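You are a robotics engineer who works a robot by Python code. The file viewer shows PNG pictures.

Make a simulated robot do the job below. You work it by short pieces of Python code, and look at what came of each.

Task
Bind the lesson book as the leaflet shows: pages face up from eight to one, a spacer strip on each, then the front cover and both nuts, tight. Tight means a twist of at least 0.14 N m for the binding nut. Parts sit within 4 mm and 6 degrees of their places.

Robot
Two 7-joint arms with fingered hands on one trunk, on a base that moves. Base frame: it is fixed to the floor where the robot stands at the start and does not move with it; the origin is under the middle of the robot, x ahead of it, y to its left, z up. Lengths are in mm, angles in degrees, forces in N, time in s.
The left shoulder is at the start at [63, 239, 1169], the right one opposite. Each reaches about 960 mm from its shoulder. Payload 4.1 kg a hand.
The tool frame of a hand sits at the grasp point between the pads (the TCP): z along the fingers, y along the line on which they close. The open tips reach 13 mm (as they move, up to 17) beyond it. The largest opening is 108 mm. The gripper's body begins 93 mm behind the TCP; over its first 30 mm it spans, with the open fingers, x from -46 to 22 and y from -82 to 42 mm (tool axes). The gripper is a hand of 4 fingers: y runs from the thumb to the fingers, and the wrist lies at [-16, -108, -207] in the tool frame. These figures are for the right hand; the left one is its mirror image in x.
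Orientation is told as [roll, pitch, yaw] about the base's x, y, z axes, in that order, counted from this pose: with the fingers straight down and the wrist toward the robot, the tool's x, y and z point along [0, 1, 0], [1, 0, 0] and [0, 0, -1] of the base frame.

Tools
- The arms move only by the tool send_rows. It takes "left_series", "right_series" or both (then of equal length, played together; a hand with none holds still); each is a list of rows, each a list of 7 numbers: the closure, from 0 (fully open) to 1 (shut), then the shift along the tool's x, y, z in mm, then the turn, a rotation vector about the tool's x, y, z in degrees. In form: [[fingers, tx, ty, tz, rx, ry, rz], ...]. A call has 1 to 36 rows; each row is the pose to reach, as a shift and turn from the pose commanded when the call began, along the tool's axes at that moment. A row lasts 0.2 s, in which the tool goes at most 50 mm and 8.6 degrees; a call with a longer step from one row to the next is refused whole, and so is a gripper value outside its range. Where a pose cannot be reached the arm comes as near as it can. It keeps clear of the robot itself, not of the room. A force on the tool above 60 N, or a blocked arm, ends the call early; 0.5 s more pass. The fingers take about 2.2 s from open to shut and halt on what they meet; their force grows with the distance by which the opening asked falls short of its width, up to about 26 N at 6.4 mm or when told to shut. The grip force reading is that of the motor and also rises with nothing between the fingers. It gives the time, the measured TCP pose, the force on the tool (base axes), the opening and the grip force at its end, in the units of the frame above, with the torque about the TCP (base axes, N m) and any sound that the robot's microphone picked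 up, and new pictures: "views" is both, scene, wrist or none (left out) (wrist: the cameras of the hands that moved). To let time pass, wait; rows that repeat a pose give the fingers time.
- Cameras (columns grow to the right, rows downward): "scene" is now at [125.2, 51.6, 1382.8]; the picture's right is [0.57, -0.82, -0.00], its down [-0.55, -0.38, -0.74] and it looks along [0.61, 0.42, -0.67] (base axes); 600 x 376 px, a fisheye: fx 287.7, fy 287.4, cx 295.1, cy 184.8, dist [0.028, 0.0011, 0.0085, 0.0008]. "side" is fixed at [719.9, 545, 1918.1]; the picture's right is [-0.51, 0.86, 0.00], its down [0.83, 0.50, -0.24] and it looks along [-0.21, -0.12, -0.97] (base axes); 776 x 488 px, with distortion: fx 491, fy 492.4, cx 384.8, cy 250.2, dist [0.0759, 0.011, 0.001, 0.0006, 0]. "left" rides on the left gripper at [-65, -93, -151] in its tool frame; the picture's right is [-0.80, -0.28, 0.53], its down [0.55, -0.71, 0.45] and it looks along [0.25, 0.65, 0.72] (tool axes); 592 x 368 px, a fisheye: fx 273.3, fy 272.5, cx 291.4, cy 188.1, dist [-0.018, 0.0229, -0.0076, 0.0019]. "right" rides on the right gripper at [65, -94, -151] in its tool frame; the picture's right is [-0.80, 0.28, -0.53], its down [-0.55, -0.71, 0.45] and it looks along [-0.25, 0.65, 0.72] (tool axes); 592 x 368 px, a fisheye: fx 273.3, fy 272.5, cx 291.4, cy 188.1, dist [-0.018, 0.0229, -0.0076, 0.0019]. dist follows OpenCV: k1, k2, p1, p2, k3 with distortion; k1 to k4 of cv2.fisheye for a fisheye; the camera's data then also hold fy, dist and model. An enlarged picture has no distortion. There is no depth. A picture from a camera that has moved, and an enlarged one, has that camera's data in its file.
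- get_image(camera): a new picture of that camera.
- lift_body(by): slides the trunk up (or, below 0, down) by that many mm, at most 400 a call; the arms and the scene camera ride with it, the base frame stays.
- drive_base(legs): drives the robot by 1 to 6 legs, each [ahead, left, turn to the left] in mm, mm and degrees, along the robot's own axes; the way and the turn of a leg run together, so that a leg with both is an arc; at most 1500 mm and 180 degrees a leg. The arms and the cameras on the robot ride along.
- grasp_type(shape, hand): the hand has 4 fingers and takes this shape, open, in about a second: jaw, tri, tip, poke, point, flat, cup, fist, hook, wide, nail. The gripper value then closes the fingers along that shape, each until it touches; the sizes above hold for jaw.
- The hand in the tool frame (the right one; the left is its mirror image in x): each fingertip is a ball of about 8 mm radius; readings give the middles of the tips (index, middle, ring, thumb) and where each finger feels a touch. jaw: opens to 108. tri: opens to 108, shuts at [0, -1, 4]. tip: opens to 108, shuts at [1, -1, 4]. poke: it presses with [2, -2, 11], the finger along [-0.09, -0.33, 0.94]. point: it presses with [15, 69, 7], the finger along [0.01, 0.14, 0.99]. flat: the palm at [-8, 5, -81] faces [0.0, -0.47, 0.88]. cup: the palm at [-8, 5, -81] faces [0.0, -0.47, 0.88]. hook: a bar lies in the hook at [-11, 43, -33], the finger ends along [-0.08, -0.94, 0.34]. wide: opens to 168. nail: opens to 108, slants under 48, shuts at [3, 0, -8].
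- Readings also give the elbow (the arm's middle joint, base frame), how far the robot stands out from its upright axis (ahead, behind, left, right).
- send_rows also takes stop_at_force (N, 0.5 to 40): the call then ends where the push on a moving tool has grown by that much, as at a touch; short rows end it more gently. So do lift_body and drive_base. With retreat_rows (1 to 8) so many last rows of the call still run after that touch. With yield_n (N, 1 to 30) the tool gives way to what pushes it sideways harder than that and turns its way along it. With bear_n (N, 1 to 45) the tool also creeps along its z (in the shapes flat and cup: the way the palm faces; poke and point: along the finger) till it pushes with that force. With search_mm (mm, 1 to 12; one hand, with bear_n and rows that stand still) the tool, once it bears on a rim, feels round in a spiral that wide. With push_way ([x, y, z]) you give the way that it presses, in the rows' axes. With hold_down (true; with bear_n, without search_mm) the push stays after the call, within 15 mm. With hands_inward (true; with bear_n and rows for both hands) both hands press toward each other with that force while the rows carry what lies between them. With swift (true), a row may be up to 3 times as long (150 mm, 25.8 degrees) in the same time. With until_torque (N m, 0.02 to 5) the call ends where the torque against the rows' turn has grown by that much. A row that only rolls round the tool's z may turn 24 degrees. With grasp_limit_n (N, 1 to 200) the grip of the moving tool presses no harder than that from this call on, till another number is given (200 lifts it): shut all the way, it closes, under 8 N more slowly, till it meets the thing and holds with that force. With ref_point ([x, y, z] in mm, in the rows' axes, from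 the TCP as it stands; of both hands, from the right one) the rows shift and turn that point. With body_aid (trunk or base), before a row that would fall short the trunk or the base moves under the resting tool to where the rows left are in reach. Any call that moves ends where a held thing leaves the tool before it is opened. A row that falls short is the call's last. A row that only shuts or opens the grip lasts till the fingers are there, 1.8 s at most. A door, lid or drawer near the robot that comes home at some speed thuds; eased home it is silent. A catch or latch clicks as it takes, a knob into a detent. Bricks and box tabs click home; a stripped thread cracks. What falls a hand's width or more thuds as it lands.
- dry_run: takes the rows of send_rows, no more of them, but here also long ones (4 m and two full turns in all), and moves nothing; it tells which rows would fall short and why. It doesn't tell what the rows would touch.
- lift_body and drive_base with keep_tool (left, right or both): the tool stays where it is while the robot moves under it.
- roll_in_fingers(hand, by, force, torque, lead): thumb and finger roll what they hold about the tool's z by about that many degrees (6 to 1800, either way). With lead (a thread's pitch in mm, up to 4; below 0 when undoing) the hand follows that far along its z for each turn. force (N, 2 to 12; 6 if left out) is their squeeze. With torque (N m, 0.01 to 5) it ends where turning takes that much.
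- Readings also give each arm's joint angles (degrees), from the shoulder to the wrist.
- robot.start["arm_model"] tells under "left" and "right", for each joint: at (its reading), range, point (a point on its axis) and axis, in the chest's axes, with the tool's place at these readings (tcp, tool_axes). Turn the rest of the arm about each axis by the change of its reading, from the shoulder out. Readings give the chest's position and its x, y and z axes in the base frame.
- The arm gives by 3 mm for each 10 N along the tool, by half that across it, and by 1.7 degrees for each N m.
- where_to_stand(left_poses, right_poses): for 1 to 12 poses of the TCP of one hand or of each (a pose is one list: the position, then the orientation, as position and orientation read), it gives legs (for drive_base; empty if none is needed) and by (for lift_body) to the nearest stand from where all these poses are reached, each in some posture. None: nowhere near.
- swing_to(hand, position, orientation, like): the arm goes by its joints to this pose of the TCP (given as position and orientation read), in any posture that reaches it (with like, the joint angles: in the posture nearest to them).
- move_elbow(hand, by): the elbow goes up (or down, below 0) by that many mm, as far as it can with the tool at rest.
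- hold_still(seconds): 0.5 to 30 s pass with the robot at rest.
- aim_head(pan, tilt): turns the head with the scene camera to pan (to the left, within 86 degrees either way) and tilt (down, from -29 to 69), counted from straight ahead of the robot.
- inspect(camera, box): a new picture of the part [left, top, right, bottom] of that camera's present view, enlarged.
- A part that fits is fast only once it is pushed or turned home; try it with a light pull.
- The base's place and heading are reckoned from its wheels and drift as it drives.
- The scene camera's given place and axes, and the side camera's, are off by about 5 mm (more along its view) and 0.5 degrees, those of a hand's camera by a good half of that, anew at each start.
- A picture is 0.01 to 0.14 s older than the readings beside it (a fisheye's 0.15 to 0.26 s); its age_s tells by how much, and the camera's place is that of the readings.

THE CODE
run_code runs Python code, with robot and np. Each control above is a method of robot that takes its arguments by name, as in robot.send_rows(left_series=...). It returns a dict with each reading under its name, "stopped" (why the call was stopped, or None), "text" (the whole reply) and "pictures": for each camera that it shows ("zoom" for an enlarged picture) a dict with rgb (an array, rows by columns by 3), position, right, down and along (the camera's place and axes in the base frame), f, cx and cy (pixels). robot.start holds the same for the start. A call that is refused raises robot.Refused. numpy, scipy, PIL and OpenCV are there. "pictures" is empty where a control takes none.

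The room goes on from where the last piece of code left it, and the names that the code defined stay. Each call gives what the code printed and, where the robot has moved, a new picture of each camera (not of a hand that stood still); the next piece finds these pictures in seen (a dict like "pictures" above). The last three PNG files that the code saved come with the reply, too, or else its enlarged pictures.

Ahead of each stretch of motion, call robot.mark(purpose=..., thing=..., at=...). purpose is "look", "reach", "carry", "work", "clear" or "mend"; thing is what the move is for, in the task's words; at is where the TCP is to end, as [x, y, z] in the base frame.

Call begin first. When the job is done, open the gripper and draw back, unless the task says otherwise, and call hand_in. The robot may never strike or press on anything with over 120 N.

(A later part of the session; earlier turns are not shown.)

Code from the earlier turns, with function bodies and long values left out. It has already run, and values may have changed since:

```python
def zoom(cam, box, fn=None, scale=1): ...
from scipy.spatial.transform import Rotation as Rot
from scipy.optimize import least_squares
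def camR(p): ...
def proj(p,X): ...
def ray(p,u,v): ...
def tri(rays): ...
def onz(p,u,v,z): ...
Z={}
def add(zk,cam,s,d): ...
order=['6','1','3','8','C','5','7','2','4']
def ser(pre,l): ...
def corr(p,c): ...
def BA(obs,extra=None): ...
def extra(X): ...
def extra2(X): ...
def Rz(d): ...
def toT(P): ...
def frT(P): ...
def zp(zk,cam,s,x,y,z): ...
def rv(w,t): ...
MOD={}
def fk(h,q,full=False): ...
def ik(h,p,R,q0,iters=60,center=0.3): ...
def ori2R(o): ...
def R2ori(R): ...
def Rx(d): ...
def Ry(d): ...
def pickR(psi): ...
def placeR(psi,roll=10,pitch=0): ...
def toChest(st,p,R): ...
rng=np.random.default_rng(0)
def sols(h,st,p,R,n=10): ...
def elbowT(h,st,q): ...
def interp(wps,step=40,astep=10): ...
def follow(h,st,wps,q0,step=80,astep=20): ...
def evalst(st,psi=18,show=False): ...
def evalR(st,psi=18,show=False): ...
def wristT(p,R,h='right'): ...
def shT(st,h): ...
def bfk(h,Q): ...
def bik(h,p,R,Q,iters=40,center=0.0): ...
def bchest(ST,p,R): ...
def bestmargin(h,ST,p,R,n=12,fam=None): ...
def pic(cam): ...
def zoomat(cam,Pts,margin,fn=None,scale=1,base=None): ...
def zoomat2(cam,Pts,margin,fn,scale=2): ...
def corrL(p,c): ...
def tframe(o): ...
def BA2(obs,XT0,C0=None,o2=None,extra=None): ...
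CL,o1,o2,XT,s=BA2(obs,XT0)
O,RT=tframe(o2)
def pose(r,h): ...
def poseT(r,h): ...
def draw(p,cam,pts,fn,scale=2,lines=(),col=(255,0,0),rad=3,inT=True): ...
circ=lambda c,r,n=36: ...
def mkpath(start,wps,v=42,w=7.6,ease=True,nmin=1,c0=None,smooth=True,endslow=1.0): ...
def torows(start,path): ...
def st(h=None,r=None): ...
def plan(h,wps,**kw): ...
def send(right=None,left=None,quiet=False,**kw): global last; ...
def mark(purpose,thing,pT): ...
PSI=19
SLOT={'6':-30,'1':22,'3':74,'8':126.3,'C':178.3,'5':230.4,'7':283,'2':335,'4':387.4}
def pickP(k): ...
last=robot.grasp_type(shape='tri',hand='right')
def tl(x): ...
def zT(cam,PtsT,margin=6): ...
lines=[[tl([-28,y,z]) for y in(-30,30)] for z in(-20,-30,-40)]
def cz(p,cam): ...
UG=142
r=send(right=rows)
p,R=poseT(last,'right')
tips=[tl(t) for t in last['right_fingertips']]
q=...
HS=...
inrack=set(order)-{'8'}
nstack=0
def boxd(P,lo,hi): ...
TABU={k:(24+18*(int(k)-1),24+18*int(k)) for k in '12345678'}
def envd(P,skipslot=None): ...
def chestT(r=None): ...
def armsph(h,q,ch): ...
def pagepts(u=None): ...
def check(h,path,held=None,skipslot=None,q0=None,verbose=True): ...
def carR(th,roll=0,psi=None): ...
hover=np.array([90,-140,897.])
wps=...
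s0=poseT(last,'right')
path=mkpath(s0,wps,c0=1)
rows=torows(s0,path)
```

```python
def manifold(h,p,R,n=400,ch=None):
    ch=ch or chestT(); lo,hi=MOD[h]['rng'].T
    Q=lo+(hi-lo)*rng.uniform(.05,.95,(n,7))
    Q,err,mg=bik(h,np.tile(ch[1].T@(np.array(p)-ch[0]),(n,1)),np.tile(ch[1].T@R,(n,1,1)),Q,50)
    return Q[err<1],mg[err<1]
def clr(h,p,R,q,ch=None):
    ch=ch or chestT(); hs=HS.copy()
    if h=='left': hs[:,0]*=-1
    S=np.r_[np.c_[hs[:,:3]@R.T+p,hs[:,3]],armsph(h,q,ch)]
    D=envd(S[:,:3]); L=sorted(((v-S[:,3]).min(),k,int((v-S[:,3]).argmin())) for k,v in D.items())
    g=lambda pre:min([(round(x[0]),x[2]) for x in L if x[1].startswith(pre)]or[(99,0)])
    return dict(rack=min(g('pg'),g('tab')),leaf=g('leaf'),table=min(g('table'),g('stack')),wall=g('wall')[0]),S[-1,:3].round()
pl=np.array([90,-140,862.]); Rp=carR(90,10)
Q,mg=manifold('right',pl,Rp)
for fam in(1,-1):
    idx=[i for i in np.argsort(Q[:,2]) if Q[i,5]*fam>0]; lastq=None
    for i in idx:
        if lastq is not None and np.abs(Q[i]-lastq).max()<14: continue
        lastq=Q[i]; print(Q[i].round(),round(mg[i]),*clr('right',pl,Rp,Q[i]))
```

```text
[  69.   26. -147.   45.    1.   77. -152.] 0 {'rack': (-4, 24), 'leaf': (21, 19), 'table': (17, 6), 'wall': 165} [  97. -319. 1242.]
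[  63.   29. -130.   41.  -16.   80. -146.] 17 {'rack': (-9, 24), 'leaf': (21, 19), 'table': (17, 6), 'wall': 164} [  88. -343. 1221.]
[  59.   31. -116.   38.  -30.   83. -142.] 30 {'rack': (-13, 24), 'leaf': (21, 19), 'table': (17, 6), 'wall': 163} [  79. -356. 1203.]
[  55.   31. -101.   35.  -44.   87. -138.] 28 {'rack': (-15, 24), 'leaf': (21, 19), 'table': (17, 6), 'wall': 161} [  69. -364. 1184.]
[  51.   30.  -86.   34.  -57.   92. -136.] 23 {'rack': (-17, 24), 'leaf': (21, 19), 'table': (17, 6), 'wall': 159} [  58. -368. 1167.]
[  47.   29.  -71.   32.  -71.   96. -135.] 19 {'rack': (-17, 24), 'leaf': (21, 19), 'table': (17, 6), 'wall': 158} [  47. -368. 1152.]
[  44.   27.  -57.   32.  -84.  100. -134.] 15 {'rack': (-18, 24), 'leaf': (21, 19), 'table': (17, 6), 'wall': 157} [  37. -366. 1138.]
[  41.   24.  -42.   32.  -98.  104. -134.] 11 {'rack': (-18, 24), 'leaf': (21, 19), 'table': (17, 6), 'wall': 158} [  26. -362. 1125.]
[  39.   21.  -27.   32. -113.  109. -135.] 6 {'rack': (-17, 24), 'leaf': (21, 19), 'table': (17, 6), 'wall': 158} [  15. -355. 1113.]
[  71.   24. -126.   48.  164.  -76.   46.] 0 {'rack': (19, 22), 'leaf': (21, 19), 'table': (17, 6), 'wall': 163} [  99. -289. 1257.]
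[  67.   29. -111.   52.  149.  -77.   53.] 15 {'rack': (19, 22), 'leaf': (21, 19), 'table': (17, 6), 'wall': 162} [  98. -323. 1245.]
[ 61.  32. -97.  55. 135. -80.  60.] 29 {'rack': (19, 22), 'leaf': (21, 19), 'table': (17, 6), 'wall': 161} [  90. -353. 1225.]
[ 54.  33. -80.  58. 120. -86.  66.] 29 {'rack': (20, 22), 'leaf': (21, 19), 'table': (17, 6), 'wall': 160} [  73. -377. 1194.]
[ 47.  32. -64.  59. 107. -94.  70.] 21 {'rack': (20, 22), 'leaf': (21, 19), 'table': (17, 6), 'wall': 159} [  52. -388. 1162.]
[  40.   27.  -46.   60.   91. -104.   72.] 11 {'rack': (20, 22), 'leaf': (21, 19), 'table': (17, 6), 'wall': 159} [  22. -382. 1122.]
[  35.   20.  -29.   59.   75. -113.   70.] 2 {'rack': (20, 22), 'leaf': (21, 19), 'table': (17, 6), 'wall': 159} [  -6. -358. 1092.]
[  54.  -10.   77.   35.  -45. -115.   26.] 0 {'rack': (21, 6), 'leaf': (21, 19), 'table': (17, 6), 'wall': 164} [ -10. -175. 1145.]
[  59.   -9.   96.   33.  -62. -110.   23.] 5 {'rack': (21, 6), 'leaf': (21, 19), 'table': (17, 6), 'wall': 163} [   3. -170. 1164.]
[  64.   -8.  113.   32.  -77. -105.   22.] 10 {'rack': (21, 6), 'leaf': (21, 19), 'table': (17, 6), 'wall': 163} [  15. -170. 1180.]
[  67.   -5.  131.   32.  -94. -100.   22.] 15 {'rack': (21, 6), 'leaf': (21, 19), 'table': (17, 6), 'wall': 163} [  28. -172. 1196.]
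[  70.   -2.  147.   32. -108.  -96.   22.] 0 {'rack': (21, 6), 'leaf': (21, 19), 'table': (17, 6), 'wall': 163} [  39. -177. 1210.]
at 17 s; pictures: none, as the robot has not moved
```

```python
def showman(h,p,R,fam=-1,step=22,minmg=0):
    Q,mg=manifold(h,p,R); lastq=None; shown=[]
    for i in np.argsort(Q[:,2]):
        if Q[i,5]*fam<0 or mg[i]<minmg: continue
        if any(np.abs(Q[i]-x).max()<step for x in shown): continue
        shown.append(Q[i]); print('  ',Q[i].round(),round(mg[i]),*clr(h,np.array(p,float),R,Q[i]))
for nm,p in [('6',pickP('6')+[0,0,22]),('1',pickP('1')+[0,0,22]),('8',pickP('8')+[0,0,60]),('7up',pickP('7')+[0,0,150]),('4up',pickP('4')+[0,0,150])]:
    print(nm); showman('right',p,carR(0),step=30)
```

```text
6
   [  57.   91. -147.  129.  -57.  -55.  172.] 0 {'rack': (-6, 0), 'leaf': (395, 0), 'table': (122, 1), 'wall': 478} [ -58. -672. 1403.]
   [  30.   96. -115.  130.  -54.  -48.  164.] 8 {'rack': (-6, 0), 'leaf': (395, 0), 'table': (122, 1), 'wall': 478} [-108. -700. 1394.]
   [ -1.  96. -80. 131. -50. -43. 156.] 13 {'rack': (-6, 0), 'leaf': (395, 0), 'table': (122, 1), 'wall': 478} [-151. -717. 1382.]
   [-28.  90. -47. 131. -43. -38. 143.] 13 {'rack': (-6, 0), 'leaf': (395, 0), 'table': (122, 1), 'wall': 478} [-207. -733. 1359.]
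   [-45.  73. -23. 134. -22. -33. 109.] 10 {'rack': (-6, 0), 'leaf': (395, 0), 'table': (122, 1), 'wall': 478} [-313. -733. 1297.]
   [-48.  56. -13. 138.  -1. -37.  76.] 6 {'rack': (-6, 0), 'leaf': (395, 0), 'table': (122, 1), 'wall': 478} [-391. -699. 1232.]
   [-46.  36.  -1. 142.  19. -50.  44.] 2 {'rack': (-6, 0), 'leaf': (395, 0), 'table': (122, 1), 'wall': 478} [-456. -620. 1149.]
   [170. 124. 110. 123. -53. -40. 157.] 0 {'rack': (-6, 0), 'leaf': (395, 0), 'table': (122, 1), 'wall': 478} [-168. -709. 1387.]
   [139. 134. 145. 125. -46. -31. 138.] 2 {'rack': (-6, 0), 'leaf': (395, 0), 'table': (122, 1), 'wall': 478} [-247. -720. 1355.]
   [  70.   14.  145.  133.  -29. -115. -119.] 0 {'rack': (-6, 0), 'leaf': (219, 31), 'table': (122, 1), 'wall': 334} [  88. -275. 1235.]
1
   [  60.   93. -141.  125.  -52.  -46.  172.] 0 {'rack': (-5, 1), 'leaf': (375, 0), 'table': (122, 1), 'wall': 426} [ -59. -671. 1414.]
   [  24.   97. -100.  127.  -46.  -40.  160.] 12 {'rack': (-5, 1), 'leaf': (375, 0), 'table': (122, 1), 'wall': 426} [-113. -702. 1394.]
   [ -4.  95. -68. 127. -40. -36. 150.] 17 {'rack': (-5, 1), 'leaf': (375, 0), 'table': (122, 1), 'wall': 426} [-151. -718. 1374.]
   [-28.  86. -38. 128. -27. -33. 128.] 16 {'rack': (-5, 1), 'leaf': (375, 0), 'table': (122, 1), 'wall': 426} [-216. -733. 1333.]
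   [-38.  72. -22. 132.  -8. -35.  98.] 12 {'rack': (-5, 1), 'leaf': (375, 0), 'table': (122, 1), 'wall': 426} [-290. -727. 1272.]
   [-39.  50.  -7. 136.  15. -45.  61.] 8 {'rack': (-5, 1), 'leaf': (375, 0), 'table': (122, 1), 'wall': 426} [-373. -676. 1177.]
   [-34.  24.   8. 139.  28. -64.  30.] 5 {'rack': (-5, 1), 'leaf': (375, 0), 'table': (122, 1), 'wall': 426} [-418. -554. 1071.]
   [-15.  -8.  34. 140.  29. -91.  -4.] 4 {'rack': (-5, 1), 'leaf': (375, 0), 'table': (122, 1), 'wall': 426} [-358. -343.  996.]
   [  12.  -22.   65.  139.   19. -107.  -31.] 1 {'rack': (-5, 1), 'leaf': (375, 0), 'table': (122, 1), 'wall': 426} [-236. -217. 1015.]
   [170. 125. 118. 120. -44. -33. 151.] 0 {'rack': (-5, 1), 'leaf': (375, 0), 'table': (122, 1), 'wall': 426} [-165. -707. 1379.]
   [  63.   -5.  125.  132.  -14. -115.  -88.] 0 {'rack': (-5, 1), 'leaf': (167, 31), 'table': (122, 1), 'wall': 403} [  19. -183. 1174.]
   [  77.   19.  147.  127.  -34. -103. -120.] 0 {'rack': (-5, 1), 'leaf': (252, 31), 'table': (122, 1), 'wall': 314} [ 108. -281. 1292.]
8
   [  76.   95. -142.  118.  -44.  -29.  172.] 0 {'rack': (49, 1), 'leaf': (341, 0), 'table': (160, 1), 'wall': 322} [ -54. -662. 1450.]
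   [  49.   98. -112.  120.  -34.  -27.  158.] 14 {'rack': (49, 1), 'leaf': (341, 0), 'table': (160, 1), 'wall': 322} [ -86. -685. 1426.]
   [ 18.  98. -76. 122. -22. -27. 143.] 22 {'rack': (49, 1), 'leaf': (341, 0), 'table': (160, 1), 'wall': 322} [-115. -702. 1400.]
   [ -8.  92. -45. 125.  -7. -29. 122.] 19 {'rack': (49, 1), 'leaf': (341, 0), 'table': (160, 1), 'wall': 322} [-152. -718. 1361.]
   [-22.  77. -20. 128.  16. -38.  88.] 16 {'rack': (49, 1), 'leaf': (341, 0), 'table': (160, 1), 'wall': 322} [-214. -722. 1276.]
   [-23.  54.  -3. 131.  30. -55.  57.] 13 {'rack': (49, 1), 'leaf': (341, 0), 'table': (160, 1), 'wall': 322} [-274. -675. 1158.]
   [-14.  24.  15. 132.  33. -79.  27.] 12 {'rack': (49, 1), 'leaf': (341, 0), 'table': (160, 1), 'wall': 322} [-292. -528. 1029.]
   [   5.   -3.   39.  131.   22. -100.   -3.] 13 {'rack': (49, 1), 'leaf': (341, 0), 'table': (160, 1), 'wall': 322} [-223. -337.  991.]
   [  32.  -14.   70.  128.    5. -110.  -34.] 5 {'rack': (49, 1), 'leaf': (272, 31), 'table': (160, 1), 'wall': 322} [-114. -210. 1051.]
   [  60.  -11.  102.  124.  -14. -109.  -64.] 6 {'rack': (49, 1), 'leaf': (171, 31), 'table': (160, 1), 'wall': 322} [  -4. -164. 1161.]
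   [170. 128. 135. 118. -12. -26. 122.] 0 {'rack': (49, 1), 'leaf': (341, 0), 'table': (160, 1), 'wall': 322} [-160. -704. 1367.]
   [  86.   12.  137.  119.  -37.  -93. -102.] 10 {'rack': (49, 1), 'leaf': (257, 31), 'table': (160, 1), 'wall': 318} [ 104. -225. 1338.]
7up
   [  99.   90. -146.   98.  -46.   -3. -172.] 0 {'rack': (103, 1), 'leaf': (334, 0), 'table': (250, 1), 'wall': 165} [ -22. -626. 1496.]
   [  97.   91. -144.  101.  -31.   -5.  172.] 0 {'rack': (103, 1), 'leaf': (334, 0), 'table': (250, 1), 'wall': 165} [ -26. -631. 1491.]
   [  88.   94. -134.  107.   -3.  -11.  140.] 13 {'rack': (103, 1), 'leaf': (334, 0), 'table': (250, 1), 'wall': 165} [ -39. -646. 1475.]
   [  63.   96. -102.  113.   24.  -19.  109.] 31 {'rack': (103, 1), 'leaf': (334, 0), 'table': (250, 1), 'wall': 165} [ -58. -667. 1441.]
   [ 32.  94. -62. 115.  40. -27.  90.] 29 {'rack': (103, 1), 'leaf': (334, 0), 'table': (250, 1), 'wall': 165} [ -78. -684. 1397.]
   [ 10.  84. -30. 115.  49. -40.  72.] 29 {'rack': (103, 1), 'leaf': (334, 0), 'table': (250, 1), 'wall': 165} [-100. -693. 1324.]
   [  5.  54.   2. 114.  47. -70.  46.] 30 {'rack': (103, 1), 'leaf': (334, 0), 'table': (250, 1), 'wall': 165} [-123. -628. 1150.]
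   [ -64.  147.   12.   89. -103.  -12.  -92.] 0 {'rack': (103, 1), 'leaf': (334, 0), 'table': (250, 1), 'wall': 165} [  10. -522. 1546.]
   [ 18.  21.  27. 112.  29. -98.  15.] 17 {'rack': (47, 31), 'leaf': (334, 0), 'table': (176, 31), 'wall': 165} [ -86. -438. 1047.]
   [  39.    3.   53.  108.    4. -107.  -15.] 8 {'rack': (75, 31), 'leaf': (236, 31), 'table': (215, 31), 'wall': 165} [ -21. -283. 1086.]
   [  64.   -2.   84.  103.  -21. -103.  -44.] 12 {'rack': (103, 1), 'leaf': (170, 31), 'table': (250, 1), 'wall': 165} [  44. -196. 1201.]
   [ 90.   9. 120.  99. -45. -84. -72.] 27 {'rack': (103, 1), 'leaf': (275, 31), 'table': (250, 1), 'wall': 165} [  96. -196. 1372.]
4up
   [  86.   82. -131.   88.   18.   -1.  127.] 16 {'rack': (115, 0), 'leaf': (365, 0), 'table': (250, 1), 'wall': 61} [  22. -597. 1457.]
   [  80.   84. -118.   94.   47.  -10.   95.] 29 {'rack': (115, 0), 'leaf': (365, 0), 'table': (250, 1), 'wall': 61} [  13. -609. 1444.]
   [ 58.  85. -84.  95.  61. -23.  72.] 49 {'rack': (115, 0), 'leaf': (365, 0), 'table': (250, 1), 'wall': 61} [  -6. -633. 1395.]
   [ 38.  80. -53.  95.  63. -35.  61.] 49 {'rack': (115, 0), 'leaf': (365, 0), 'table': (250, 1), 'wall': 61} [ -22. -644. 1335.]
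   [ 23.  66. -23.  94.  58. -53.  48.] 50 {'rack': (115, 0), 'leaf': (365, 0), 'table': (250, 1), 'wall': 61} [ -38. -628. 1240.]
   [ 23.  40.   8.  92.  42. -78.  27.] 37 {'rack': (115, 0), 'leaf': (365, 0), 'table': (250, 1), 'wall': 61} [ -34. -525. 1123.]
   [ 38.  16.  39.  87.  15. -93.  -2.] 22 {'rack': (95, 31), 'leaf': (279, 31), 'table': (236, 31), 'wall': 61} [   9. -360. 1107.]
   [ 58.   7.  69.  82. -11. -93. -27.] 22 {'rack': (115, 0), 'leaf': (193, 31), 'table': (250, 1), 'wall': 61} [  57. -258. 1183.]
   [ 78.   9. 101.  77. -36. -82. -49.] 32 {'rack': (115, 0), 'leaf': (228, 31), 'table': (250, 1), 'wall': 61} [  96. -223. 1300.]
   [ 98.  25. 139.  73. -64. -59. -68.] 8 {'rack': (115, 0), 'leaf': (365, 0), 'table': (250, 1), 'wall': 61} [ 117. -276. 1443.]
at 17 s; pictures: none, as the robot has not moved
```

```python
def simswing(h,qa,qb,held=None,n=21,verbose=True):
    ch=chestT(); hs=HS.copy()
    if h=='left': hs[:,0]*=-1
    worst=[999,999]
    for t in np.linspace(0,1,n):
        q=np.array(qa)*(1-t)+np.array(qb)*t; p,R=fk(h,q); p=ch[1]@p+ch[0]; R=ch[1]@R
        S=np.r_[np.c_[hs[:,:3]@R.T+p,hs[:,3]],armsph(h,q,ch)]
        D=envd(S[:,:3]); a=min(((v-S[:,3]).min(),k) for k,v in D.items()); b=(99,'')
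        if held is not None: D=envd(held@R.T+p); b=min((v.min()-2.5,k) for k,v in D.items())
        if verbose: print(round(t,2),p.round(),R2ori(R).round(),'hand',round(a[0]),a[1],'held',round(b[0]),b[1])
        worst=[min(worst[0],a[0]),min(worst[1],b[0])]
    return worst
def ikT(h,p,R,q0,**k):
    ch=chestT(); return ik(h,ch[1].T@(np.array(p,float)-ch[0]),ch[1].T@R,q0,**k)
wps=[((126.2,-417,950),carR(0),1),((138,-425,1040),carR(12),1),((170,-430,1120),carR(20),1)]
path=mkpath(s0,wps,c0=1); qa=check('right',path,pagepts(),'8')
for E,Re in [((130,-260,1090),carR(50)),((110,-230,1080),carR(70)),((150,-350,1120),carR(35))]:
    qb,err,mg=ikT('right',E,Re,[50,80,-80,100,70,-45,85],center=.1); print(E,qb.round(),err)
    simswing('right',qa,qb,pagepts(),11)
```

```text
0 [ 126. -417.  936.] [  12.   92.  -51.  118. -159.   27.  -79.] err 0.0 hand 19 ('pg3', 12) held 16 table
1 [ 127. -418.  968.] [  13.   96.  -49.  119. -149.   26.  -85.] err 0.0 hand 43 ('pgC', 1) held 44 pg3
2 [ 132. -421. 1006.] [  23.  101.  -58.  116. -122.   22. -105.] err 0.0 hand 69 ('pgC', 1) held 37 pg3
3 [ 139. -425. 1044.] [  29.  104.  -62.  112.  -95.   24. -129.] err 0.0 hand 100 ('pgC', 1) held 33 pg3
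4 [ 151. -428. 1080.] [  31.  106.  -60.  110.  -81.   31. -140.] err 0.0 hand 133 ('pgC', 1) held 43 tab3
5 [ 163. -429. 1106.] [  33.  106.  -58.  107.  -75.   37. -144.] err 0.0 hand 158 ('pgC', 1) held 66 tab3
6 [ 170. -430. 1120.] [  34.  106.  -57.  105.  -73.   41. -146.] err 0.0 hand 170 ('tab5', 1) held 80 tab3
(130, -260, 1090) [ 61.  81. -71. 120. 103. -66.  79.] 4.3868528095690985e-13
0.0 [ 170. -430. 1120.] [19. 20. -0.] hand 170 tab5 held 80 tab3
0.1 [ 209. -339. 1183.] [ 48.  32. -14.] hand 216 tab5 held 127 leaf
0.2 [ 262. -296. 1253.] [ 77.  54. -19.] hand 203 wall held 100 wall
0.3 [ 319. -296. 1300.] [146.  77.  22.] hand 150 wall held -4 wall
0.4 [ 367. -320. 1307.] [-114.   60.   96.] hand 107 wall held -69 wall
0.5 [ 391. -346. 1275.] [-84.  31.  97.] hand 88 wall held -56 wall
0.6 [ 384. -356. 1218.] [-58.   8.  84.] hand 90 wall held -12 wall
0.7 [ 346. -346. 1159.] [-28.  -3.  62.] hand 122 wall held 17 tab2
0.8 [ 284. -321. 1114.] [-0.  4. 39.] hand 149 wall held 28 pg5
0.9 [ 209. -289. 1091.] [17. 24. 20.] hand 142 pg5 held 52 pgC
1.0 [ 130. -260. 1090.] [19. 50.  0.] hand 140 pgC held 69 tab1
(110, -230, 1080) [ 60.  71. -69. 106. 119. -78.  75.] 3.1480797934056886e-13
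0.0 [ 170. -430. 1120.] [19. 20. -0.] hand 170 tab5 held 80 tab3
0.1 [ 222. -338. 1187.] [ 50.  32. -15.] hand 218 wall held 139 leaf
0.2 [ 289. -302. 1259.] [ 83.  55. -19.] hand 178 wall held 72 wall
0.3 [ 359. -315. 1300.] [161.  76.  30.] hand 111 wall held -51 wall
0.4 [ 413. -352. 1292.] [-110.   56.   91.] hand 62 wall held -110 wall
0.5 [ 433. -382. 1239.] [-78.  29.  89.] hand 43 wall held -78 wall
0.6 [ 415. -387. 1165.] [-50.   8.  75.] hand 58 wall held -37 wall
0.7 [ 360. -363. 1099.] [-19.   3.  53.] hand 93 wall held 4 pg2
0.8 [ 281. -320. 1059.] [ 8. 16. 34.] hand 104 tab2 held 5 pg5
0.9 [ 194. -272. 1054.] [23. 41. 20.] hand 105 pgC held 48 pg3
1.0 [ 110. -230. 1080.] [19. 70. -0.] hand 120 pgC held 75 leaf
(150, -350, 1120) [ 57.  96. -69. 127.  95. -57.  72.] 2.6686275941001685e-13
0.0 [ 170. -430. 1120.] [19. 20. -0.] hand 170 tab5 held 80 tab3
0.1 [ 202. -349. 1183.] [ 46.  31. -15.] hand 217 tab5 held 126 leaf
0.2 [ 247. -310. 1252.] [ 72.  52. -22.] hand 217 wall held 118 wall
0.3 [ 297. -310. 1304.] [121.  76.   0.] hand 172 wall held 23 wall
0.4 [ 340. -337. 1323.] [-120.   67.   94.] hand 133 wall held -43 wall
0.5 [ 364. -371. 1306.] [-89.  39.  98.] hand 114 wall held -41 wall
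0.6 [ 363. -397. 1263.] [-66.  15.  87.] hand 112 wall held 9 wall
0.7 [ 334. -405. 1211.] [-40.  -1.  67.] hand 137 wall held 52 wall
0.8 [ 284. -396. 1165.] [-12.  -2.  43.] hand 165 wall held 47 tab5
0.9 [ 220. -375. 1134.] [10. 12. 20.] hand 170 tab5 held 71 pgC
1.0 [ 150. -350. 1120.] [19. 35. -0.] hand 167 tab5 held 76 tab3
at 17 s; pictures: none, as the robot has not moved
```

```python
def fastswing(qa,qb,held,n=25):
    ch=chestT(); t=np.linspace(0,1,n)[:,None]; Q=qa*(1-t)+qb*t
    p,R,P,A=bfk('right',Q); p=p@ch[1].T+ch[0]; R=ch[1]@R
    pts=(np.einsum('nij,kj->nki',R,held)+p[:,None]).reshape(-1,3)
    hs=(np.einsum('nij,kj->nki',R,HS[:,:3])+p[:,None]).reshape(-1,3)
    a=min(v.min() for v in envd(pts).values()); b=min((v-np.tile(HS[:,3],n)).min() for v in envd(hs).values())
    d=p[-1]-p[0]; tt=np.clip((p-p[0])@d/(d@d),0,1); dev=np.linalg.norm(p-p[0]-tt[:,None]*d,axis=1).max()
    return min(a,b),dev,min(p[0,2],p[-1,2])-p[:,2].min(),np.linalg.norm(np.diff(p,axis=0),axis=1).sum()
res=[]; hp=pagepts()[::3]; hp=np.r_[hp,pagepts()[[0,7,72,79]]]
qnow=np.array(last['right_joint angles'])
for Sa in(130,170):
 for Sb in (-420,-520):
  for Sz in(1090,1150):
   for th in(0,10):
    qa=qnow
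    for pp,RR in interp([s0,((Sa,Sb,Sz),carR(th))]): qa,e,mg=ikT('right',pp,RR,qa,iters=14,center=.1)
    if e>1: continue
    for E,the in [((130,-260,1090),40),((150,-350,1120),10),((130,-350,1150),0),((130,-300,1130),20),((110,-230,1100),50)]:
        qb,err,mg=ikT('right',E,carR(the),[50,80,-80,100,50,-35,85],center=.1)
        if err>1: continue
        res.append((np.round(fastswing(qa,qb,hp)),(Sa,Sb,Sz,th),E,the,qa.round(),qb.round()))
res.sort(key=lambda x:-x[0][0])
for x in res[:14]: print(*x)
```

```text
[ 67. 216.   0. 561.] (130, -420, 1150, 0) (130, -300, 1130) 20 [   8.  124.  -36.  125. -110.   14. -103.] [ 52.  97. -69. 141.  65. -52.  96.]
[ 61. 173.   0. 446.] (130, -420, 1150, 0) (150, -350, 1120) 10 [   8.  124.  -36.  125. -110.   14. -103.] [ 41. 104. -69. 140.  46. -40.  99.]
[ 58. 179.   0. 448.] (170, -420, 1150, 0) (150, -350, 1120) 10 [  18.  116.  -43.  118.  -98.   20. -121.] [ 41. 104. -69. 140.  46. -40.  99.]
[ 57. 149.   0. 456.] (130, -420, 1090, 0) (150, -350, 1120) 10 [   8.  113.  -36.  125. -128.   21.  -92.] [ 41. 104. -69. 140.  46. -40.  99.]
[ 56. 192.   0. 574.] (130, -420, 1090, 0) (130, -300, 1130) 20 [   8.  113.  -36.  125. -128.   21.  -92.] [ 52.  97. -69. 141.  65. -52.  96.]
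[ 50. 175.   0. 436.] (130, -420, 1150, 10) (150, -350, 1120) 10 [  25.  118.  -51.  119.  -80.   25. -136.] [ 41. 104. -69. 140.  46. -40.  99.]
[ 49. 169.   0. 446.] (170, -420, 1090, 10) (150, -350, 1120) 10 [  32.  106.  -59.  111.  -90.   28. -133.] [ 41. 104. -69. 140.  46. -40.  99.]
[ 49. 184.   0. 448.] (170, -420, 1150, 10) (150, -350, 1120) 10 [  32.  112.  -54.  113.  -80.   32. -138.] [ 41. 104. -69. 140.  46. -40.  99.]
[ 48. 219.   0. 591.] (130, -520, 1090, 0) (130, -300, 1130) 20 [  -5.  124.  -40.  115. -131.   -3.  -89.] [ 52.  97. -69. 141.  65. -52.  96.]
[ 45. 221.   0. 609.] (130, -520, 1150, 0) (130, -300, 1130) 20 [ -10.  137.  -39.  115. -122.  -14.  -89.] [ 52.  97. -69. 141.  65. -52.  96.]
[ 44. 216.   0. 540.] (130, -420, 1150, 10) (130, -300, 1130) 20 [  25.  118.  -51.  119.  -80.   25. -136.] [ 52.  97. -69. 141.  65. -52.  96.]
[ 43. 153.   0. 440.] (130, -420, 1090, 10) (150, -350, 1120) 10 [  25.  111.  -54.  118.  -94.   24. -126.] [ 41. 104. -69. 140.  46. -40.  99.]
[ 43. 200.   0. 549.] (130, -420, 1090, 10) (130, -300, 1130) 20 [  25.  111.  -54.  118.  -94.   24. -126.] [ 52.  97. -69. 141.  65. -52.  96.]
[ 43. 164.   0. 457.] (170, -420, 1090, 0) (150, -350, 1120) 10 [  18.  108.  -45.  117. -115.   22. -109.] [ 41. 104. -69. 140.  46. -40.  99.]
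at 17 s; pictures: none, as the robot has not moved
```

```python
mark('carry','page 8',(90,-140,897))
rows=plan('right',[((126.2,-417,955),carR(0),1),((132,-420,1130),carR(0),1)],v=36)
print(robot.dry_run(right_series=rows)['text'][:100])
r=send(right=rows)
qa=np.array(last['right_joint angles']); res=[]
for Ea in(110,140,170):
  for Eb in(-300,-350,-400):
   for Ez in(1080,1130):
    for the in(0,10,20,30):
     for q0 in([50,80,-80,100,50,-35,85],[10,90,-40,120,30,-35,85]):
        qb,err,mg=ikT('right',(Ea,Eb,Ez),carR(the),q0,center=.03,iters=30)
        if err>1 or mg.min()<6: continue
        res.append((np.round(fastswing(qa,qb,hp)),(Ea,Eb,Ez),the,qb.round()))
res.sort(key=lambda x:-x[0][0])
for x in res[:14]: print(*x)
```

```text
every row is in reach
right fingertips at the last pose, as now bent (base frame): [[732.0, 192.0, 1
right T [ 130.1 -418.8 1128.8] ori [18.7  0.4  0.3] open 0.3 gf 26.2 F [-0.   0.2 -1.5] tq [-0.05  0.01  0.02] q [  19.  119.  -47.  125. -115.   18. -104.] tips [[10.9, 6.2, 4.1], [-9.4, 6.2, 4.2], [-27.0, -4.3, -70.9], [1.1, -8.7, 3.3]] {'right_touch': [[11.2, 0.7, 3.7], [-9.4, 0.2, 2.5], None, [0.4, -4.6, 2.9]]}
t 20.0 stopped None chest z 1373.6 {}
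[ 73. 188.   0. 529.] (170, -350, 1130) 10 [ 19.  99. -39. 137.  55. -47.  91.]
[ 71. 165.   0. 469.] (170, -350, 1130) 10 [ 50. 103. -74. 138.  50. -41.  96.]
[ 62. 219.   0. 599.] (140, -350, 1130) 20 [ 25. 101. -41. 138.  72. -51.  84.]
[ 60. 209.   0. 563.] (140, -400, 1130) 20 [ 19. 109. -41. 135.  78. -40.  76.]
[ 59. 205.   0. 555.] (140, -400, 1130) 20 [ 55. 110. -77. 136.  75. -40.  77.]
[ 58. 144.   0. 377.] (140, -400, 1130) 10 [  4. 115. -37. 138.  47. -27.  99.]
[ 55. 238.   0. 631.] (110, -350, 1130) 30 [ 61. 103. -77. 138.  85. -50.  80.]
[ 54. 168.   0. 461.] (170, -400, 1130) 10 [ 12. 109. -38. 134.  57. -34.  88.]
[ 53. 162.   0. 449.] (170, -400, 1130) 10 [ 48. 109. -76. 135.  55. -33.  89.]
[ 51. 206.   0. 578.] (170, -300, 1130) 20 [ 60.  94. -75. 134.  69. -51.  91.]
[ 50. 202.   0. 573.] (170, -350, 1130) 20 [ 58. 101. -76. 133.  73. -46.  83.]
[ 48. 254.   0. 675.] (110, -350, 1130) 30 [ 29. 100. -42. 137.  86. -56.  79.]
[ 48. 239.   0. 651.] (110, -400, 1130) 30 [ 59. 109. -78. 135.  91. -47.  69.]
[ 46. 245.   0. 663.] (110, -400, 1130) 30 [ 24. 108. -41. 134.  93. -48.  69.]
at 20 s; pictures: scene, right, side
```

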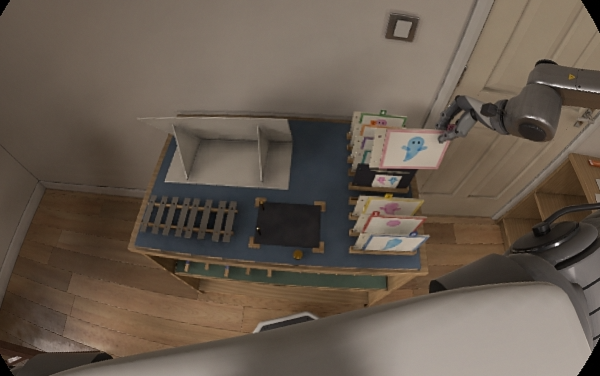

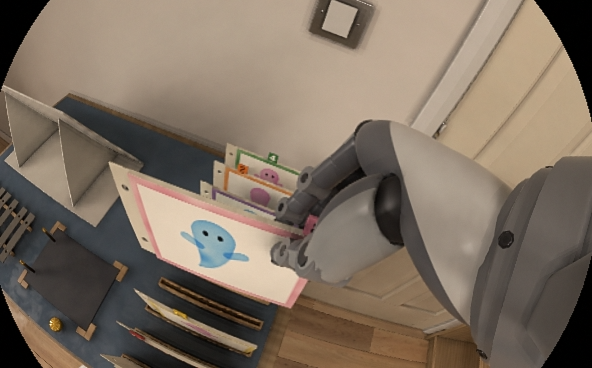

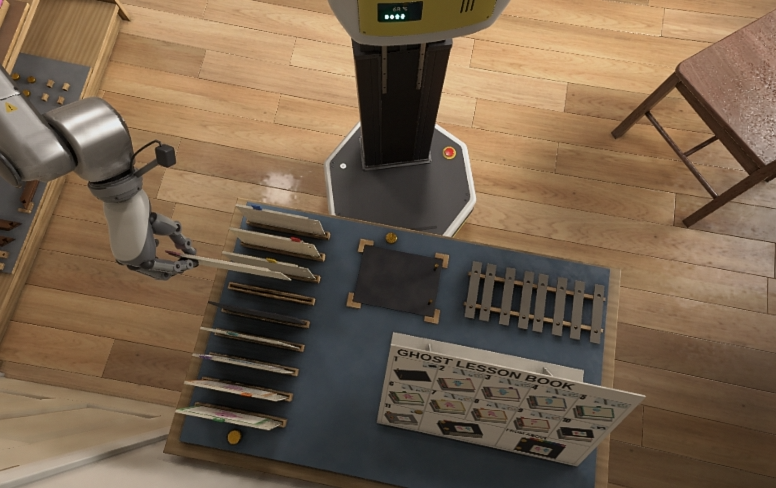

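```python
Xs,e=tri([ray(cz(seen['scene'],'scene'),402,26),ray(cz(seen['right'],'right'),340,19),]); print(toT(Xs),e)
Xs,e=tri([ray(cz(seen['scene'],'scene'),402,26),ray(cz(seen['right'],'right'),340,19)]); 
qb,err,mg=ikT('right',(170,-350,1130),carR(10),[50,80,-80,100,50,-35,85],center=.03,iters=30); print(qb)
simswing('right',qa,qb,pagepts(),11)
p,R=poseT(last,'right')
q=zT('right',[tl(x) for x in pagepts()[[0,7,72,79]]],6); Z['hold8']=q; hold8pose=(p,R)
nomH=np.array([(0.7,UG,-10.6),(0.7,UG,-90.6)])@pickR(PSI)
draw(q,'right',[tl(x) for x in nomH],'s1.png',2)
```

```text
[ 512.17 -377.18 1189.89] [3.6, 3.6]
[ 49.76 103.32 -74.26 137.7   50.47 -40.64  95.85]
0.0 [ 128. -422. 1131.] [19.  0.  0.] hand 188 pgC held 80 tab3
0.1 [ 124. -353. 1168.] [ 45.  18. -18.] hand 205 tab3 held 111 tab3
0.2 [ 141. -311. 1216.] [ 66.  43. -28.] hand 240 tab3 held 170 leaf
0.3 [ 170. -297. 1258.] [ 93.  71. -26.] hand 262 tab3 held 153 wall
0.4 [ 204. -306. 1281.] [-122.   76.   97.] hand 268 wall held 94 wall
0.5 [ 230. -326. 1281.] [-91.  47. 105.] hand 248 wall held 83 wall
0.6 [ 243. -347. 1261.] [-72.  20.  95.] hand 234 wall held 123 wall
0.7 [ 241. -360. 1228.] [-50.  -2.  78.] hand 231 wall held 101 tab7
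0.8 [ 226. -364. 1193.] [-24. -12.  52.] hand 229 tab5 held 73 pg5
0.9 [ 201. -359. 1159.] [ 2. -7. 24.] hand 199 tab5 held 72 pgC
1.0 [ 170. -350. 1130.] [19. 10.  0.] hand 173 tab5 held 87 pgC
at 20 s; pictures: s1.png
```

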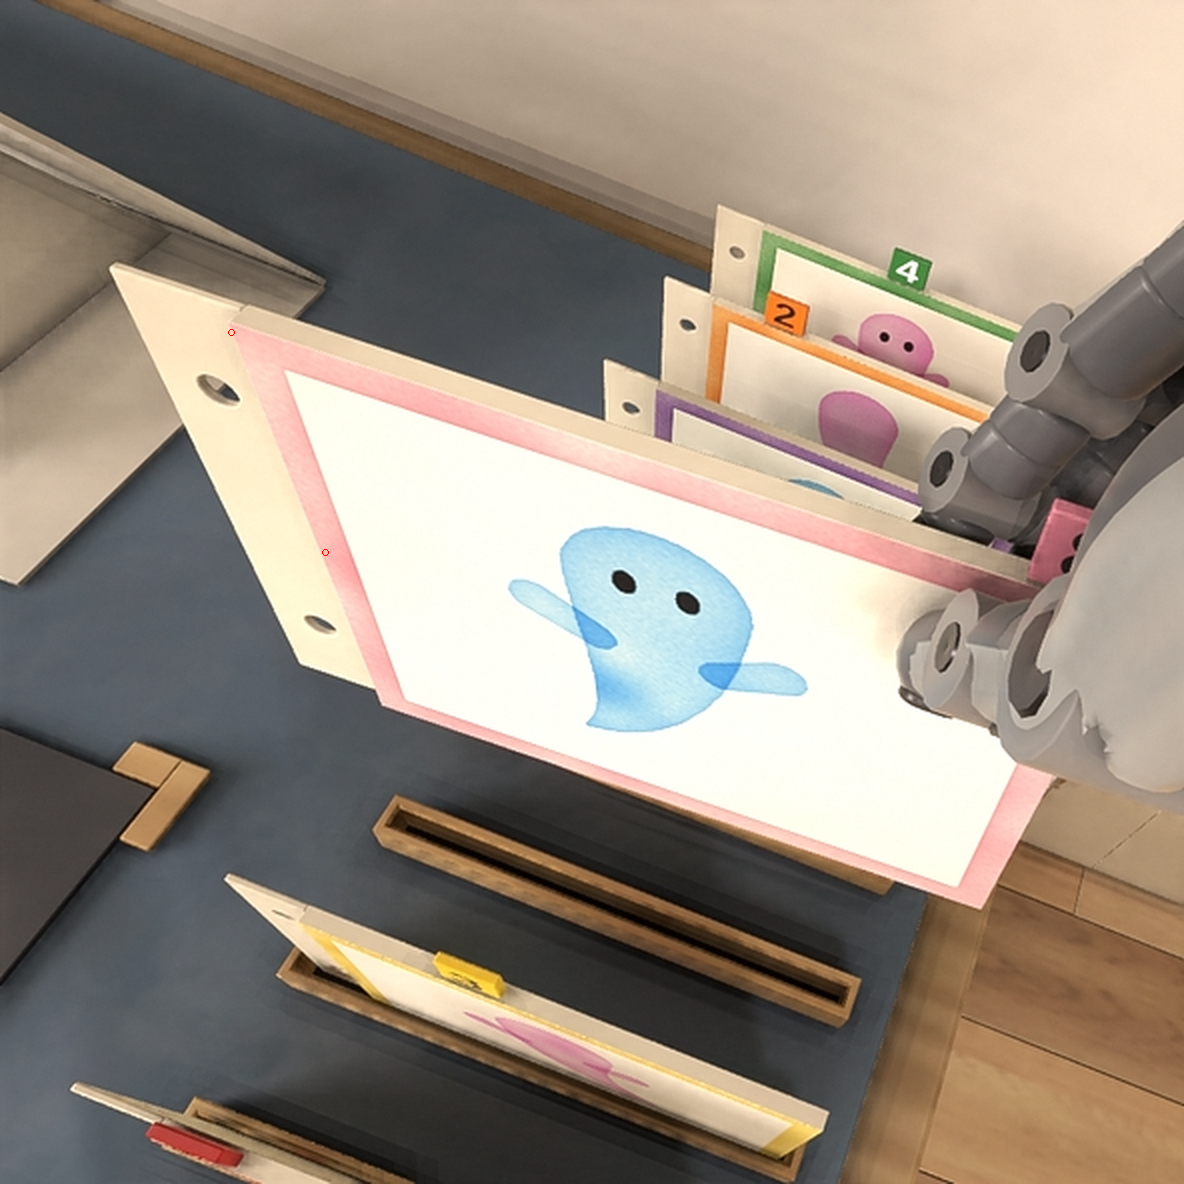

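```python
q=zT('scene',[tl(x) for x in pagepts()[[0,7,72,79]]],10); Z['hold8s']=q
draw(q,'scene',[tl(x) for x in nomH],'s1.png',2)
q=zT('side',[tl(x) for x in pagepts()[[0,7,72,79]]],10); Z['hold8d']=q
draw(q,'side',[tl(x) for x in nomH],'s2.png',1.5)
```

```text
at 20 s; pictures: s1.png, s2.png
```

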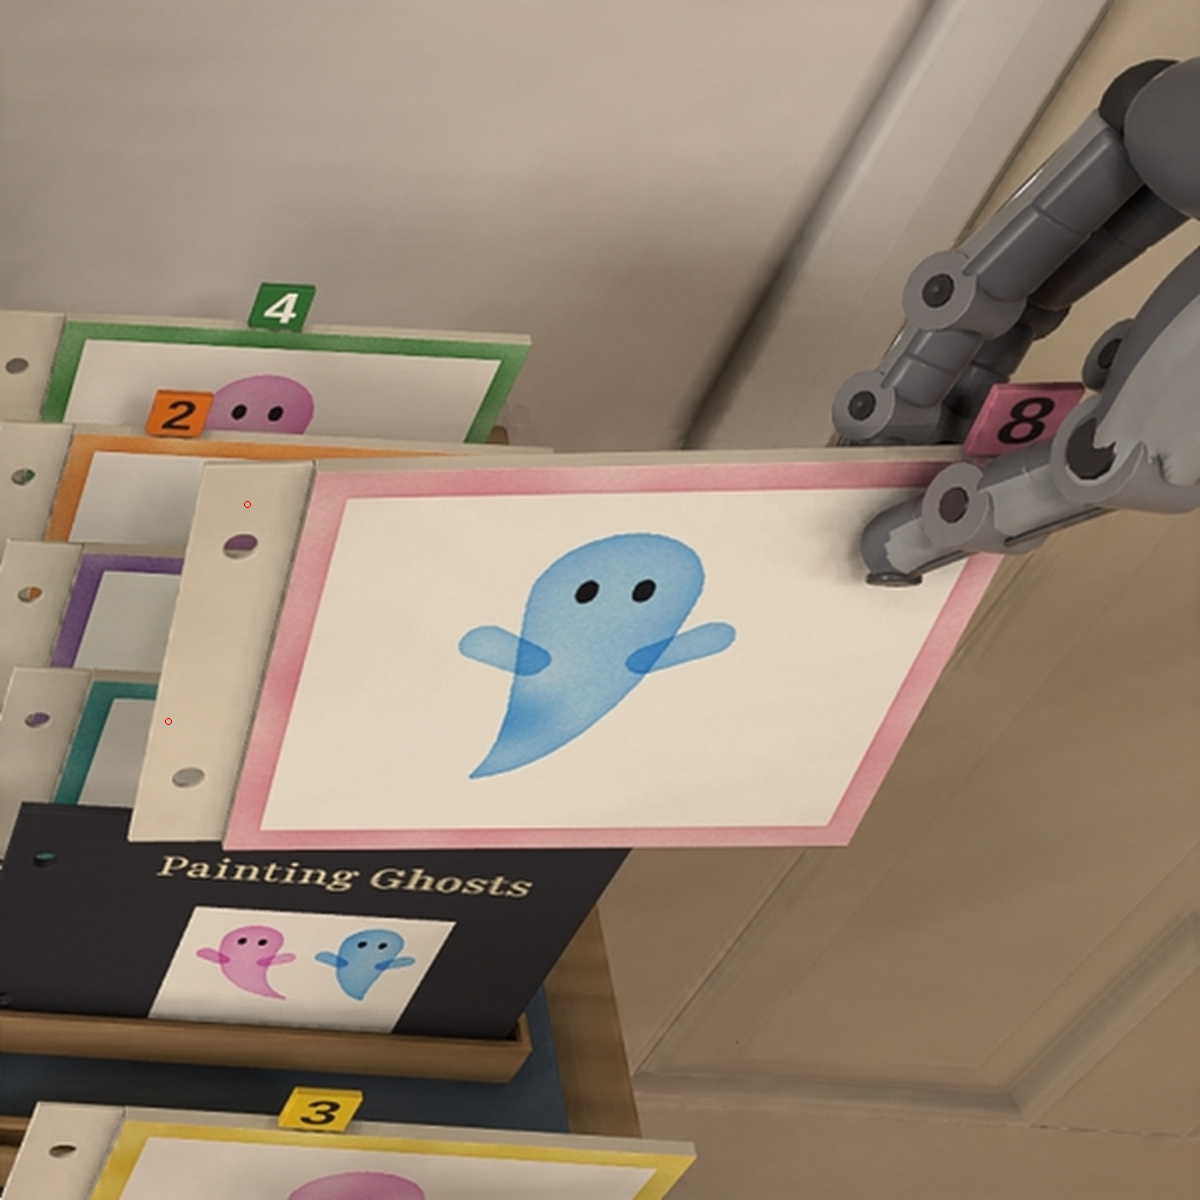

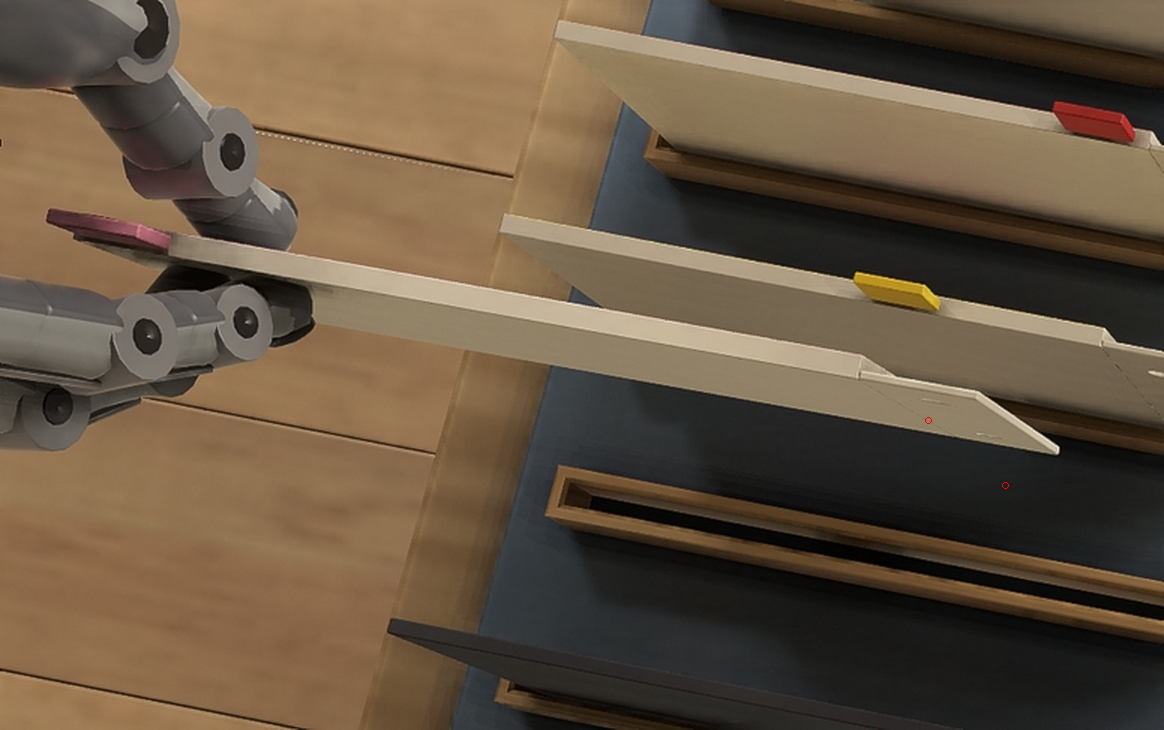

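```python
# page frame = table axes when laid: origin near hole (top face of the margin), x to far hole, y left, z up
PG=dict(HN=(0,0,0),HF=(80,0,0),TL=(105,11.6,0),BL=(-25,11.6,0),TM=(105,-11.6,3.3),BM=(-25,-11.6,3.3),BR=(-25,-168.4,3.3),TR=(105,-168.4,3.3))
def fitpose(ob,model,p0,R0_):
    def res(x):
        R=Rot.from_rotvec(x[3:]).as_matrix()@R0_; r=[]
        for q,n,u,v in ob:
            Pw=frT(x[:3]+R@np.array(model[n],float)); dist=(Pw-q['position'])@q['along']
            r+=list((proj(q,Pw)[0]-[u,v])*dist/q['f'])
        return np.array(r)
    s=least_squares(res,np.r_[p0,0,0,0]); return s.x[:3],Rot.from_rotvec(s.x[3:]).as_matrix()@R0_,s.fun.reshape(-1,2)
def ob_(q,cam,sc,d): 
    qq=cz(q,cam); return [(qq,n,(x+.5)/sc-.5,(y+.5)/sc-.5) for n,(x,y) in d.items()]
a=ob_(Z['hold8'],'right',2,dict(HF=(218,390),HN=(320,624),TL=(109,268),BL=(301,664),TM=(231,322),BM=(384,706),BR=(981,909)))
b=ob_(Z['hold8s'],'scene',2,dict(HF=(240,546),HN=(188,777),TL=(203,466),BL=(129,840),TM=(315,474),BM=(224,850),BR=(850,845)))
c=ob_(Z['hold8d'],'side',1.5,dict(TL=(977,391),BL=(1058,449),TM=(863,355)))
Rpg0=Ry(-90)
for o in(a,b,a+b+c):
    pp,RR,e=fitpose(o,PG,tl(nomH[1]),Rpg0); print(pp-tl(nomH[1]),np.degrees(Rot.from_matrix(RR@Rpg0.T).as_rotvec()),e.round(1).tolist())
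print(R2ori(R))
```

```text
[-12.68  -6.11  -9.32] [-4.57  4.78  1.58] [[0.5, 0.2], [0.4, 0.3], [0.4, -0.1], [0.2, -0.0], [-0.8, 0.0], [-1.0, -0.4], [0.3, -0.0]]
[-11.16  -6.25  -7.86] [-4.84  4.53  1.21] [[-0.0, 0.2], [0.2, -0.0], [0.4, -0.1], [0.2, 0.1], [-0.3, -0.1], [-0.6, -0.1], [0.1, -0.0]]
[-12.55  -6.51  -7.47] [-4.49  4.65  1.57] [[0.4, -0.6], [0.5, -0.5], [0.2, -1.1], [0.2, -0.8], [-0.9, -0.9], [-0.9, -1.1], [1.1, -0.4], [0.9, 0.9], [0.7, 0.9], [1.5, 0.6], [0.5, 1.1], [0.8, 0.5], [-0.3, 0.8], [0.1, 0.7], [0.8, 0.4], [0.9, 0.4], [1.1, 0.4]]
[18.7   0.4   0.28]
at 20 s; pictures: none, as the robot has not moved
```

```python
E=np.array([170,-350,1130.]); Re=carR(10)
r=robot.swing_to(hand='right',position=[float(x) for x in frT(E)],orientation=[float(x) for x in R2ori(RT@Re)],like=[float(x) for x in qb]); last=r; st('right')
p,R=poseT(last,'right')
q=zT('right',[tl(x) for x in pagepts()[[0,7,72,79]]],6); Z['hold8b']=q
draw(q,'right',[tl(x) for x in nomH],'s1.png',2)
```

```text
Traceback (most recent call last):
  File "code37", line 3, in <module>
    r=robot.swing_to(hand='right',position=[float(x) for x in frT(E)],orientation=[float(x) for x in R2ori(RT@Re)],like=[float(x) for x in qb]); last=r; st('right')
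Refused: it found no way there; nothing moved
at 20 s; pictures: scene, side
```

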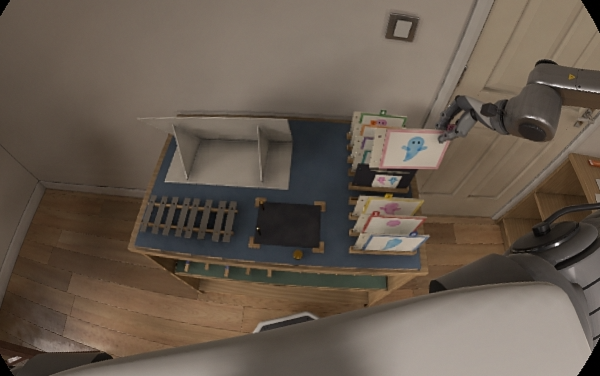

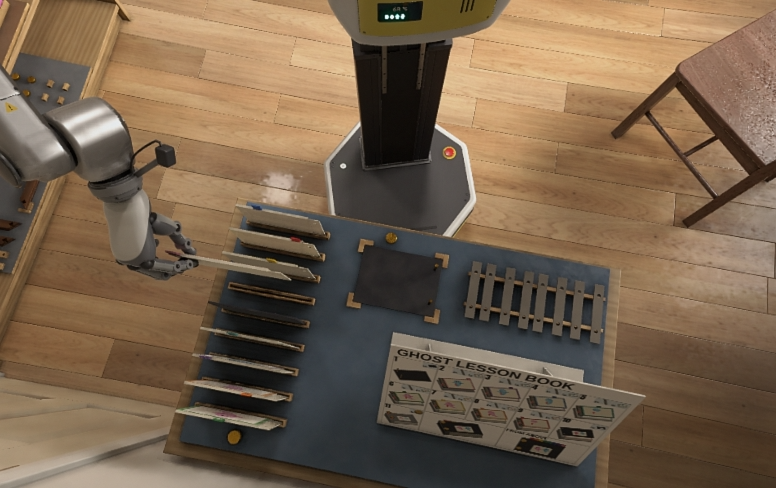

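```python
res=[]
for Ea in(130,160,190,220):
  for Eb in(-350,-400,-450,-500):
   for Ez in(1110,1150,1190):
    for the in(-10,0,10,20):
     for q0 in([50,90,-80,100,50,-25,85],[10,100,-40,120,30,-25,85]):
        qb,err,mg=ikT('right',(Ea,Eb,Ez),carR(the),q0,center=.02,iters=25)
        if err>1 or mg.min()<8 or qb[4]+qb[6]<0: continue
        res.append((np.round(fastswing(qa,qb,hp)),(Ea,Eb,Ez),the,qb.round()))
res=[x for x in res if x[0][0]>=55]; res.sort(key=lambda x:x[0][1])
print(len(res))
for x in res[:25]: print(*x)
```

```text
72
[ 66.  49.   0. 198.] (160, -400, 1190) -10 [ 12. 124. -53. 136. -15. -22. 151.]
[ 58.  57.   0. 199.] (160, -450, 1190) -10 [ 33. 125. -75. 129. -30. -12. 160.]
[ 72.  57.   0. 221.] (160, -500, 1190) -10 [  61.  127. -101.  123.  -36.   -1.  160.]
[ 61.  58.   0. 219.] (190, -500, 1190) -10 [ 56. 123. -96. 120. -29.  -2. 154.]
[ 77.  59.   0. 207.] (130, -500, 1190) 10 [  3. 138. -54. 130.  37.   7. 108.]
[ 60.  61.   0. 223.] (220, -500, 1190) -10 [ 49. 120. -88. 117. -19.  -2. 146.]
[ 64.  62.   0. 211.] (130, -500, 1190) 0 [ 37. 131. -82. 129.  -2.   0. 132.]
[ 78.  63.   0. 218.] (130, -500, 1190) -10 [  66.  132. -109.  129.  -27.   -4.  146.]
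[ 70.  64.   0. 199.] (130, -450, 1190) -10 [ 48. 128. -92. 135. -24. -14. 148.]
[ 61.  65.   0. 213.] (190, -400, 1190) -10 [  6. 121. -43. 132.  -6. -21. 142.]
[ 72.  66.   0. 215.] (160, -500, 1190) -10 [  63.  128. -105.  126.  -19.   -5.  141.]
[ 66.  69.   0. 202.] (130, -450, 1190) 0 [ 26. 130. -69. 135.   0.  -7. 136.]
[ 63.  69.   0. 202.] (160, -450, 1190) -10 [ 45. 124. -87. 132. -16. -14. 143.]
[ 75.  69.   0. 217.] (160, -500, 1190) 0 [ 28. 128. -72. 127.  10.  -0. 124.]
[ 60.  69.   0. 216.] (220, -450, 1190) -10 [ 18. 119. -57. 123. -10. -11. 143.]
[ 65.  70.   0. 221.] (190, -500, 1190) -10 [  60.  124. -100.  123.  -11.   -5.  135.]
[ 71.  77.   0. 212.] (160, -450, 1190) 0 [ 18. 127. -59. 132.  13.  -8. 126.]
[ 67.  77.   0. 216.] (190, -450, 1190) -10 [ 42. 121. -81. 129.  -6. -14. 135.]
[ 70.  77.   0. 237.] (220, -500, 1190) -10 [ 55. 120. -94. 120.  -1.  -6. 127.]
[ 73.  78.   0. 233.] (190, -500, 1190) 0 [ 17. 127. -59. 124.  24.  -1. 114.]
[ 73.  79.   0. 259.] (190, -400, 1190) -10 [ 36. 117. -70. 136.   7. -25. 125.]
[ 56.  84.   0. 251.] (160, -500, 1150) 10 [ -7. 131. -41. 127.  54.   1.  92.]
[ 66.  86.   0. 257.] (220, -400, 1190) -10 [ -1. 116. -32. 129.   9. -23. 127.]
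[ 63.  87.   0. 244.] (220, -450, 1190) -10 [ 40. 118. -76. 126.   5. -15. 125.]
[ 74.  88.   0. 239.] (190, -450, 1190) 0 [ 10. 125. -48. 129.  26.  -9. 115.]
at 20 s; pictures: none, as the robot has not moved
```

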